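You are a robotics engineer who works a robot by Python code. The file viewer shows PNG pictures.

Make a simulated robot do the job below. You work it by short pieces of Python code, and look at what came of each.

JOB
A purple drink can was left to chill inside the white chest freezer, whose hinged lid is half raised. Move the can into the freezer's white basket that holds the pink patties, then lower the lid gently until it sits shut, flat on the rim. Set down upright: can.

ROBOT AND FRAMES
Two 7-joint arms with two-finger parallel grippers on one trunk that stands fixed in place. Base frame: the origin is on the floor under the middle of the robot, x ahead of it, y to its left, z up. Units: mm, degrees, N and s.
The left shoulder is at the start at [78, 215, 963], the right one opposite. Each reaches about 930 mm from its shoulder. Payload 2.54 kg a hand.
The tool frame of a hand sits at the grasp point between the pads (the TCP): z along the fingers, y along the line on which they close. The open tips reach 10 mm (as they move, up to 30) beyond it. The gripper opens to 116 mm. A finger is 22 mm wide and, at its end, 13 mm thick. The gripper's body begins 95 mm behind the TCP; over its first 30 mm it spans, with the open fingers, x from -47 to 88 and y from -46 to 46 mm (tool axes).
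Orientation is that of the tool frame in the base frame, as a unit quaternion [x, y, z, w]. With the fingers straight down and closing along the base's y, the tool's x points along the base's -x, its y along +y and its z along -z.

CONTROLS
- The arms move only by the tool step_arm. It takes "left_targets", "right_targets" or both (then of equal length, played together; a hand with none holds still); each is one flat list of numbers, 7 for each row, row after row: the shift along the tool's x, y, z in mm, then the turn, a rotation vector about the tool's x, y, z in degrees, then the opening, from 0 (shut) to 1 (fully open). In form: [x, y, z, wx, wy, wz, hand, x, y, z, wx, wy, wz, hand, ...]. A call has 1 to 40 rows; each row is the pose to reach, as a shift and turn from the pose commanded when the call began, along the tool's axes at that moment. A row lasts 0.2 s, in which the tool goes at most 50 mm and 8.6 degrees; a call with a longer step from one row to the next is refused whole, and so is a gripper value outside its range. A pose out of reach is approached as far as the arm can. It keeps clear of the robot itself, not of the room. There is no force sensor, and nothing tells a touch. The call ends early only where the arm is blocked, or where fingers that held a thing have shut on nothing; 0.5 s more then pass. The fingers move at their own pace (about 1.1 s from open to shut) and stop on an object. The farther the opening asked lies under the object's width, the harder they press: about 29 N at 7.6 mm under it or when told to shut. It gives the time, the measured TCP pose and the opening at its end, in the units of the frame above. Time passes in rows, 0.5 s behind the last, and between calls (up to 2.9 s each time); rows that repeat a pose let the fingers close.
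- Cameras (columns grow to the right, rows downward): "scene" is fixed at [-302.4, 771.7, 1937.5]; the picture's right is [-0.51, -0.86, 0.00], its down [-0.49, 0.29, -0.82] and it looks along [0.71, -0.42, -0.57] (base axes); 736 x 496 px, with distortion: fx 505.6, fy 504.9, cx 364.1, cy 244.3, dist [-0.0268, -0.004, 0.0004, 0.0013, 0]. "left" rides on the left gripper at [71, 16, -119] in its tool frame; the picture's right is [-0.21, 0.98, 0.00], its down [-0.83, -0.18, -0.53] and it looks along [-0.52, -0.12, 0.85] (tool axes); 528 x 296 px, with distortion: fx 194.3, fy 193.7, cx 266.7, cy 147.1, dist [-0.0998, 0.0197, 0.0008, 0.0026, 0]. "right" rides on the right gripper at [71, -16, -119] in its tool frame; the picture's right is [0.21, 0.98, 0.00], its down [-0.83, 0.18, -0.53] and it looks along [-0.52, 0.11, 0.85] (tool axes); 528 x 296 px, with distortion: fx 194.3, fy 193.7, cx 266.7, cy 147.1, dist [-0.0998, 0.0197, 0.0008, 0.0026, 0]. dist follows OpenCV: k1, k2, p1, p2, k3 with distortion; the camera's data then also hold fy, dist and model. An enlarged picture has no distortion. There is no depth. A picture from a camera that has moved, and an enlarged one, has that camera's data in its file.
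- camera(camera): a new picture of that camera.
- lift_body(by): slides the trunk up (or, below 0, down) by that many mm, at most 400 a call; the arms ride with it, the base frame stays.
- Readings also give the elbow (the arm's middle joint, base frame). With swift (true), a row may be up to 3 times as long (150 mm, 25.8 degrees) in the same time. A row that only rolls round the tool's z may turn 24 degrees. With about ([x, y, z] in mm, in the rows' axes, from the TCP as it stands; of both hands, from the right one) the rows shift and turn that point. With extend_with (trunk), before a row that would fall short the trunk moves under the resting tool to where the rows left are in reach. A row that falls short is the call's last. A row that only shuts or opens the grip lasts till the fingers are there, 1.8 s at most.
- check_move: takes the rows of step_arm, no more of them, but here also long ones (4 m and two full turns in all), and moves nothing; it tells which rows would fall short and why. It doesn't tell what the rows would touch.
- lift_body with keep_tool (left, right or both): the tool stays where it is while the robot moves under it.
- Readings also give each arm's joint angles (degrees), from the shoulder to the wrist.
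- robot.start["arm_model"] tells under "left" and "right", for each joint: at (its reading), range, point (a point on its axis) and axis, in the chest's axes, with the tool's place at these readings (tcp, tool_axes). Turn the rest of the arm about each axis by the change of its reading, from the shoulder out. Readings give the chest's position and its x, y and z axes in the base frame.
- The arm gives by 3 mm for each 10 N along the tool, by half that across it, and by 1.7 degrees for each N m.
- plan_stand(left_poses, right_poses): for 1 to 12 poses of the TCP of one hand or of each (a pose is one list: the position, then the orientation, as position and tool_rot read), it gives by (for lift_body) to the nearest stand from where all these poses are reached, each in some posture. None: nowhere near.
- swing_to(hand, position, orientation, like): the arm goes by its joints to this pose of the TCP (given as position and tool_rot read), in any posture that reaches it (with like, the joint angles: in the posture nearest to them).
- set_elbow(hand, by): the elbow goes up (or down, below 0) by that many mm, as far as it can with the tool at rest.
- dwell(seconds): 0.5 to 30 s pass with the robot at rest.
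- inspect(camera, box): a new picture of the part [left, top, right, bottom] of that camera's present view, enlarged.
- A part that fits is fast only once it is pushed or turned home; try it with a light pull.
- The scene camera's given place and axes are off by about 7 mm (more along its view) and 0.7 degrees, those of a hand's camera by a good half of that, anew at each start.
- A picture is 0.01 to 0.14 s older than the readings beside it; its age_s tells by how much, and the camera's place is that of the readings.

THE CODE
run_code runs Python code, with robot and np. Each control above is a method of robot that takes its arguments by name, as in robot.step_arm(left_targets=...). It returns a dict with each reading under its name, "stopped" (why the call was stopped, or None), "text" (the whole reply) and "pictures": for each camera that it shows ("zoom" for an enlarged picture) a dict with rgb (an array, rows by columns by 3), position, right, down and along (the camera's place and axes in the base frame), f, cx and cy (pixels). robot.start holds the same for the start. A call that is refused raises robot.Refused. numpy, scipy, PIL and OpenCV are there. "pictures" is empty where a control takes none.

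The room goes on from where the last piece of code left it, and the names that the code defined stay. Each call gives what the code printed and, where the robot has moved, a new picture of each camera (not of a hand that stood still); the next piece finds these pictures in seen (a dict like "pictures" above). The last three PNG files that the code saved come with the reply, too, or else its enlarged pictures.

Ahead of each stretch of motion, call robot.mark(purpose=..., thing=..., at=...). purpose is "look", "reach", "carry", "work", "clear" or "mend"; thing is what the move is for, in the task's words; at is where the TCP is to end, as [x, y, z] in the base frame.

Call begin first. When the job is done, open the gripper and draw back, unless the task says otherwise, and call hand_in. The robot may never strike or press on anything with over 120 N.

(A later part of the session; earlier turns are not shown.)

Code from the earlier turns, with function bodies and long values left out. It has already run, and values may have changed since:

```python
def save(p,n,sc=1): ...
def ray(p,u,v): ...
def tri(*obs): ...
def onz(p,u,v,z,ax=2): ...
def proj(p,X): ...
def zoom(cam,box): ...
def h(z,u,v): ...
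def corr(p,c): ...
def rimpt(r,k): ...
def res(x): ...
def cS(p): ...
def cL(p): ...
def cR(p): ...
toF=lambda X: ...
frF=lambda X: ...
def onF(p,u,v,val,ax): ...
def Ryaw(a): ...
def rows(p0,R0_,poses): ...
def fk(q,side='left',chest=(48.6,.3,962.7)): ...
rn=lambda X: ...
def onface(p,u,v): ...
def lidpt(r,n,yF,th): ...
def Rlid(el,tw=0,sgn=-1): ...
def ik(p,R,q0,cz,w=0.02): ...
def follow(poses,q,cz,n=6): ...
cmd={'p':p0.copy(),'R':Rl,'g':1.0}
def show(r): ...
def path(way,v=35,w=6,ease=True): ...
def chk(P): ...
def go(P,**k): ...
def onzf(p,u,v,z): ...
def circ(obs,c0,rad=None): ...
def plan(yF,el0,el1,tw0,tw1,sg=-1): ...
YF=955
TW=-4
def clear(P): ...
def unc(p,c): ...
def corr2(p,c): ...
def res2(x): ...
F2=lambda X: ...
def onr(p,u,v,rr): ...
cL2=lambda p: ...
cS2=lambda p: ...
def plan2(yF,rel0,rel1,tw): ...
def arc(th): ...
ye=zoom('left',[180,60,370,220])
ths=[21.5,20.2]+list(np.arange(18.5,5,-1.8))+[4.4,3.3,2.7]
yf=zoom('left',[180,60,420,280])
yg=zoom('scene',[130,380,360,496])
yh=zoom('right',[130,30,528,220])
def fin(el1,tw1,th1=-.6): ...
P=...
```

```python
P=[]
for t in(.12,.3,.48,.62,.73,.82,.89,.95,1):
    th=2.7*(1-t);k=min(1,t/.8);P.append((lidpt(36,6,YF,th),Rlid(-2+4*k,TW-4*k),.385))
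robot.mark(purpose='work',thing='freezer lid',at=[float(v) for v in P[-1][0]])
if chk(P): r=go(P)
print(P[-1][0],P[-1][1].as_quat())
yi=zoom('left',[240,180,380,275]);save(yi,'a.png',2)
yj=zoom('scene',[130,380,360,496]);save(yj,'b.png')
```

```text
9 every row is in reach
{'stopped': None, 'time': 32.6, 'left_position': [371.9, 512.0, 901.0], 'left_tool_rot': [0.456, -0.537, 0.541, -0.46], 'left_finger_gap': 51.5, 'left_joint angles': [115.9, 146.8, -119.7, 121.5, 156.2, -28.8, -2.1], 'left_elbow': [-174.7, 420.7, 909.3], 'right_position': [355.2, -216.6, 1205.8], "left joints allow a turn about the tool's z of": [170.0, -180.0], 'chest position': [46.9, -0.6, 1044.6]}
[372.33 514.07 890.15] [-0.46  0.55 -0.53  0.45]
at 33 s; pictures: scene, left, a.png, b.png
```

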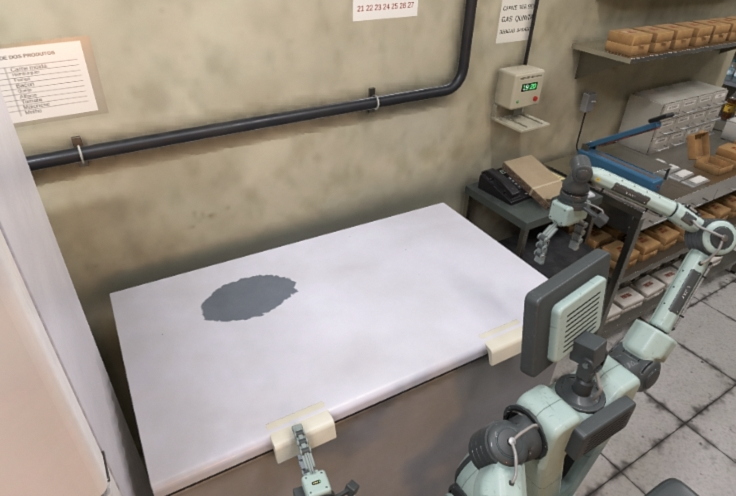

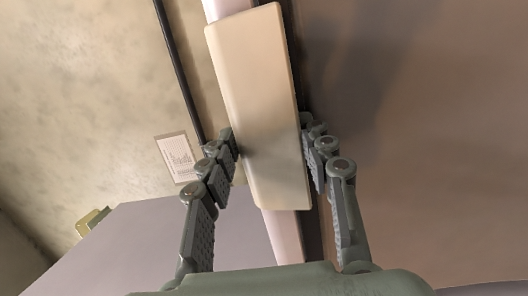

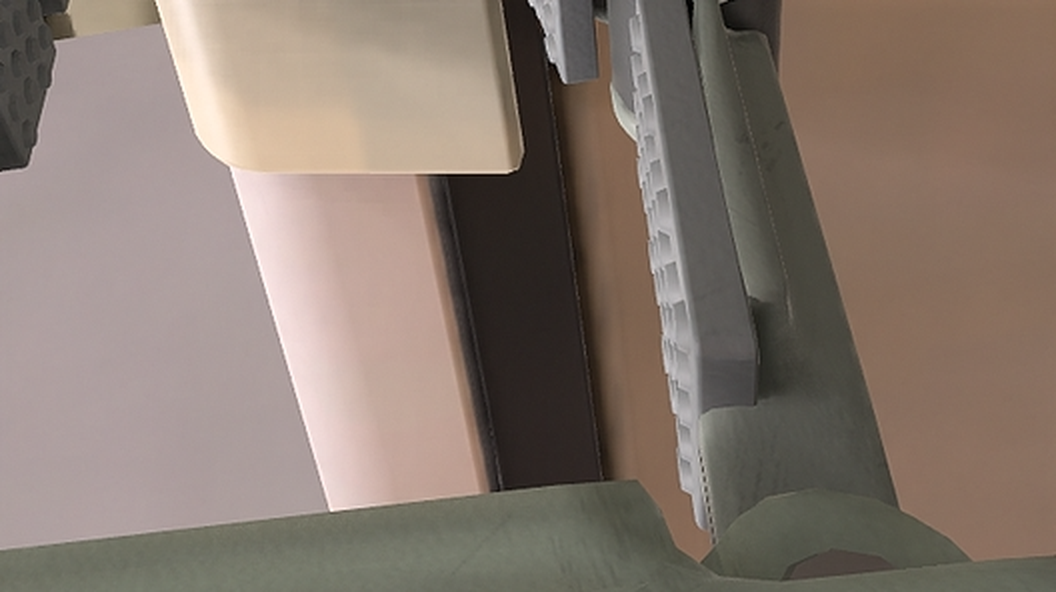

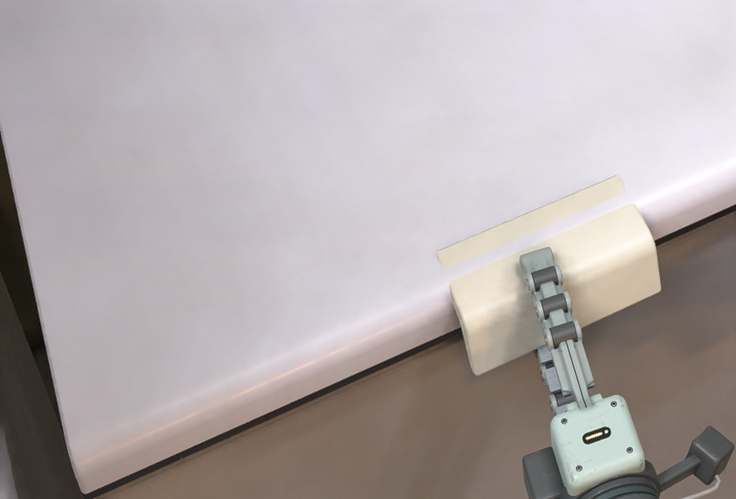

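```python
a=cmd['p']+[0,0,10]
END=lidpt(125,55,YF+65,0)
save_cmd=dict(cmd);cmd.update(p=a,g=.8)
P=path([(lidpt(66,17,YF+14,0),Rlid(6,-14),.85),(END,Rlid(18,-25),1)],v=24)
cmd.update(save_cmd)
P=[(a,cmd['R'],.385),(a,cmd['R'],.8)]+P
robot.mark(purpose='clear',thing='freezer lid',at=[float(v) for v in END])
if chk(P):
    r=go(P)
    yk=zoom('left',[180,0,420,280]);save(yk,'a.png',2)
    yl=zoom('scene',[130,380,360,496]);save(yl,'b.png')
```

```text
9 every row is in reach
{'stopped': None, 'time': 35.4, 'left_position': [284.7, 581.8, 939.8], 'left_tool_rot': [-0.458, 0.657, -0.533, 0.273], 'left_finger_gap': 115.3, 'left_joint angles': [105.5, 139.4, -95.9, 100.3, 149.2, -70.0, 20.9], 'left_elbow': [-162.8, 456.3, 970.6], 'right_position': [355.9, -215.1, 1205.9], "left joints allow a turn about the tool's z of": [220.0, -160.0], 'chest position': [46.7, -1.4, 1042.2]}
at 35 s; pictures: scene, left, a.png, b.png
```

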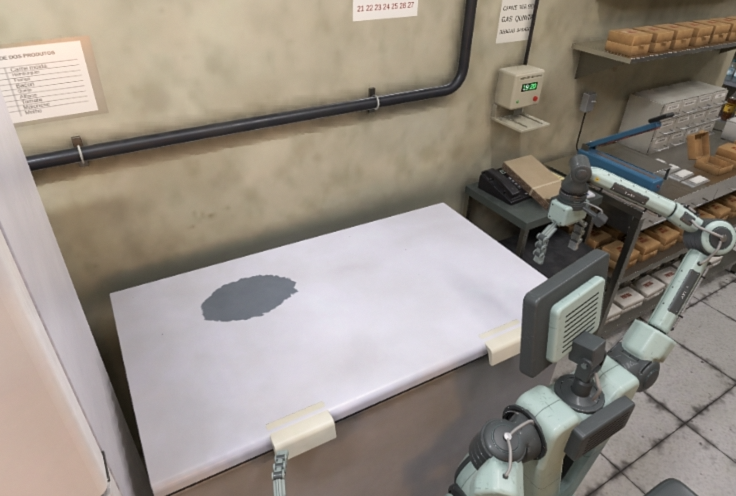

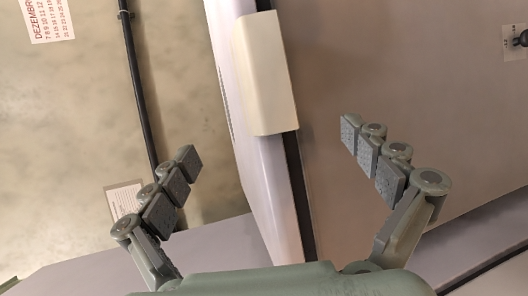

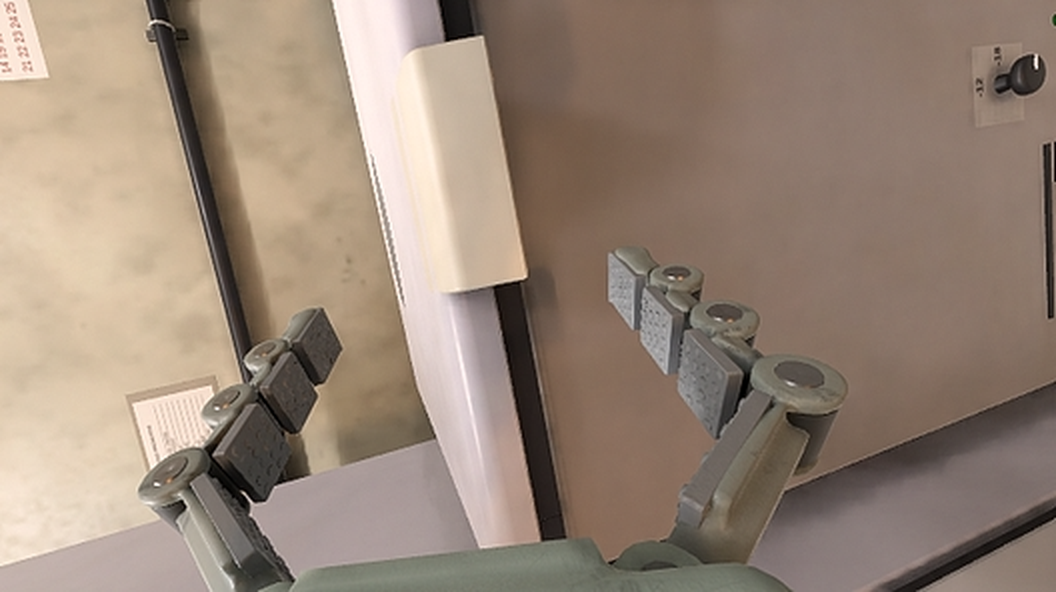

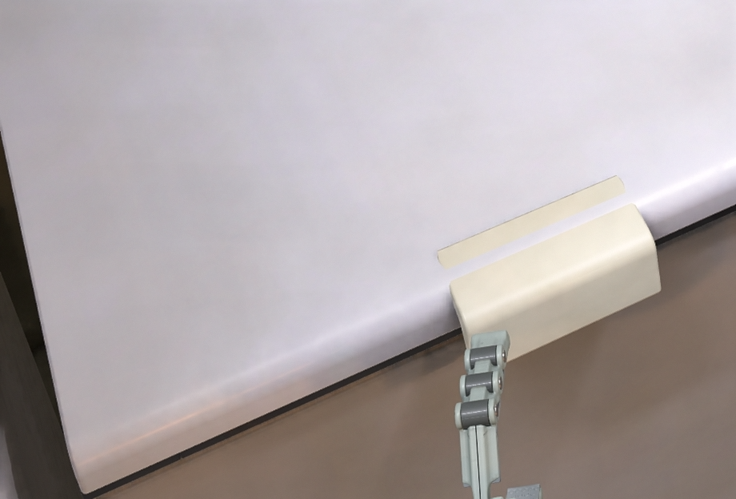

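Request:
hand_in()

```text
Handed in.
```

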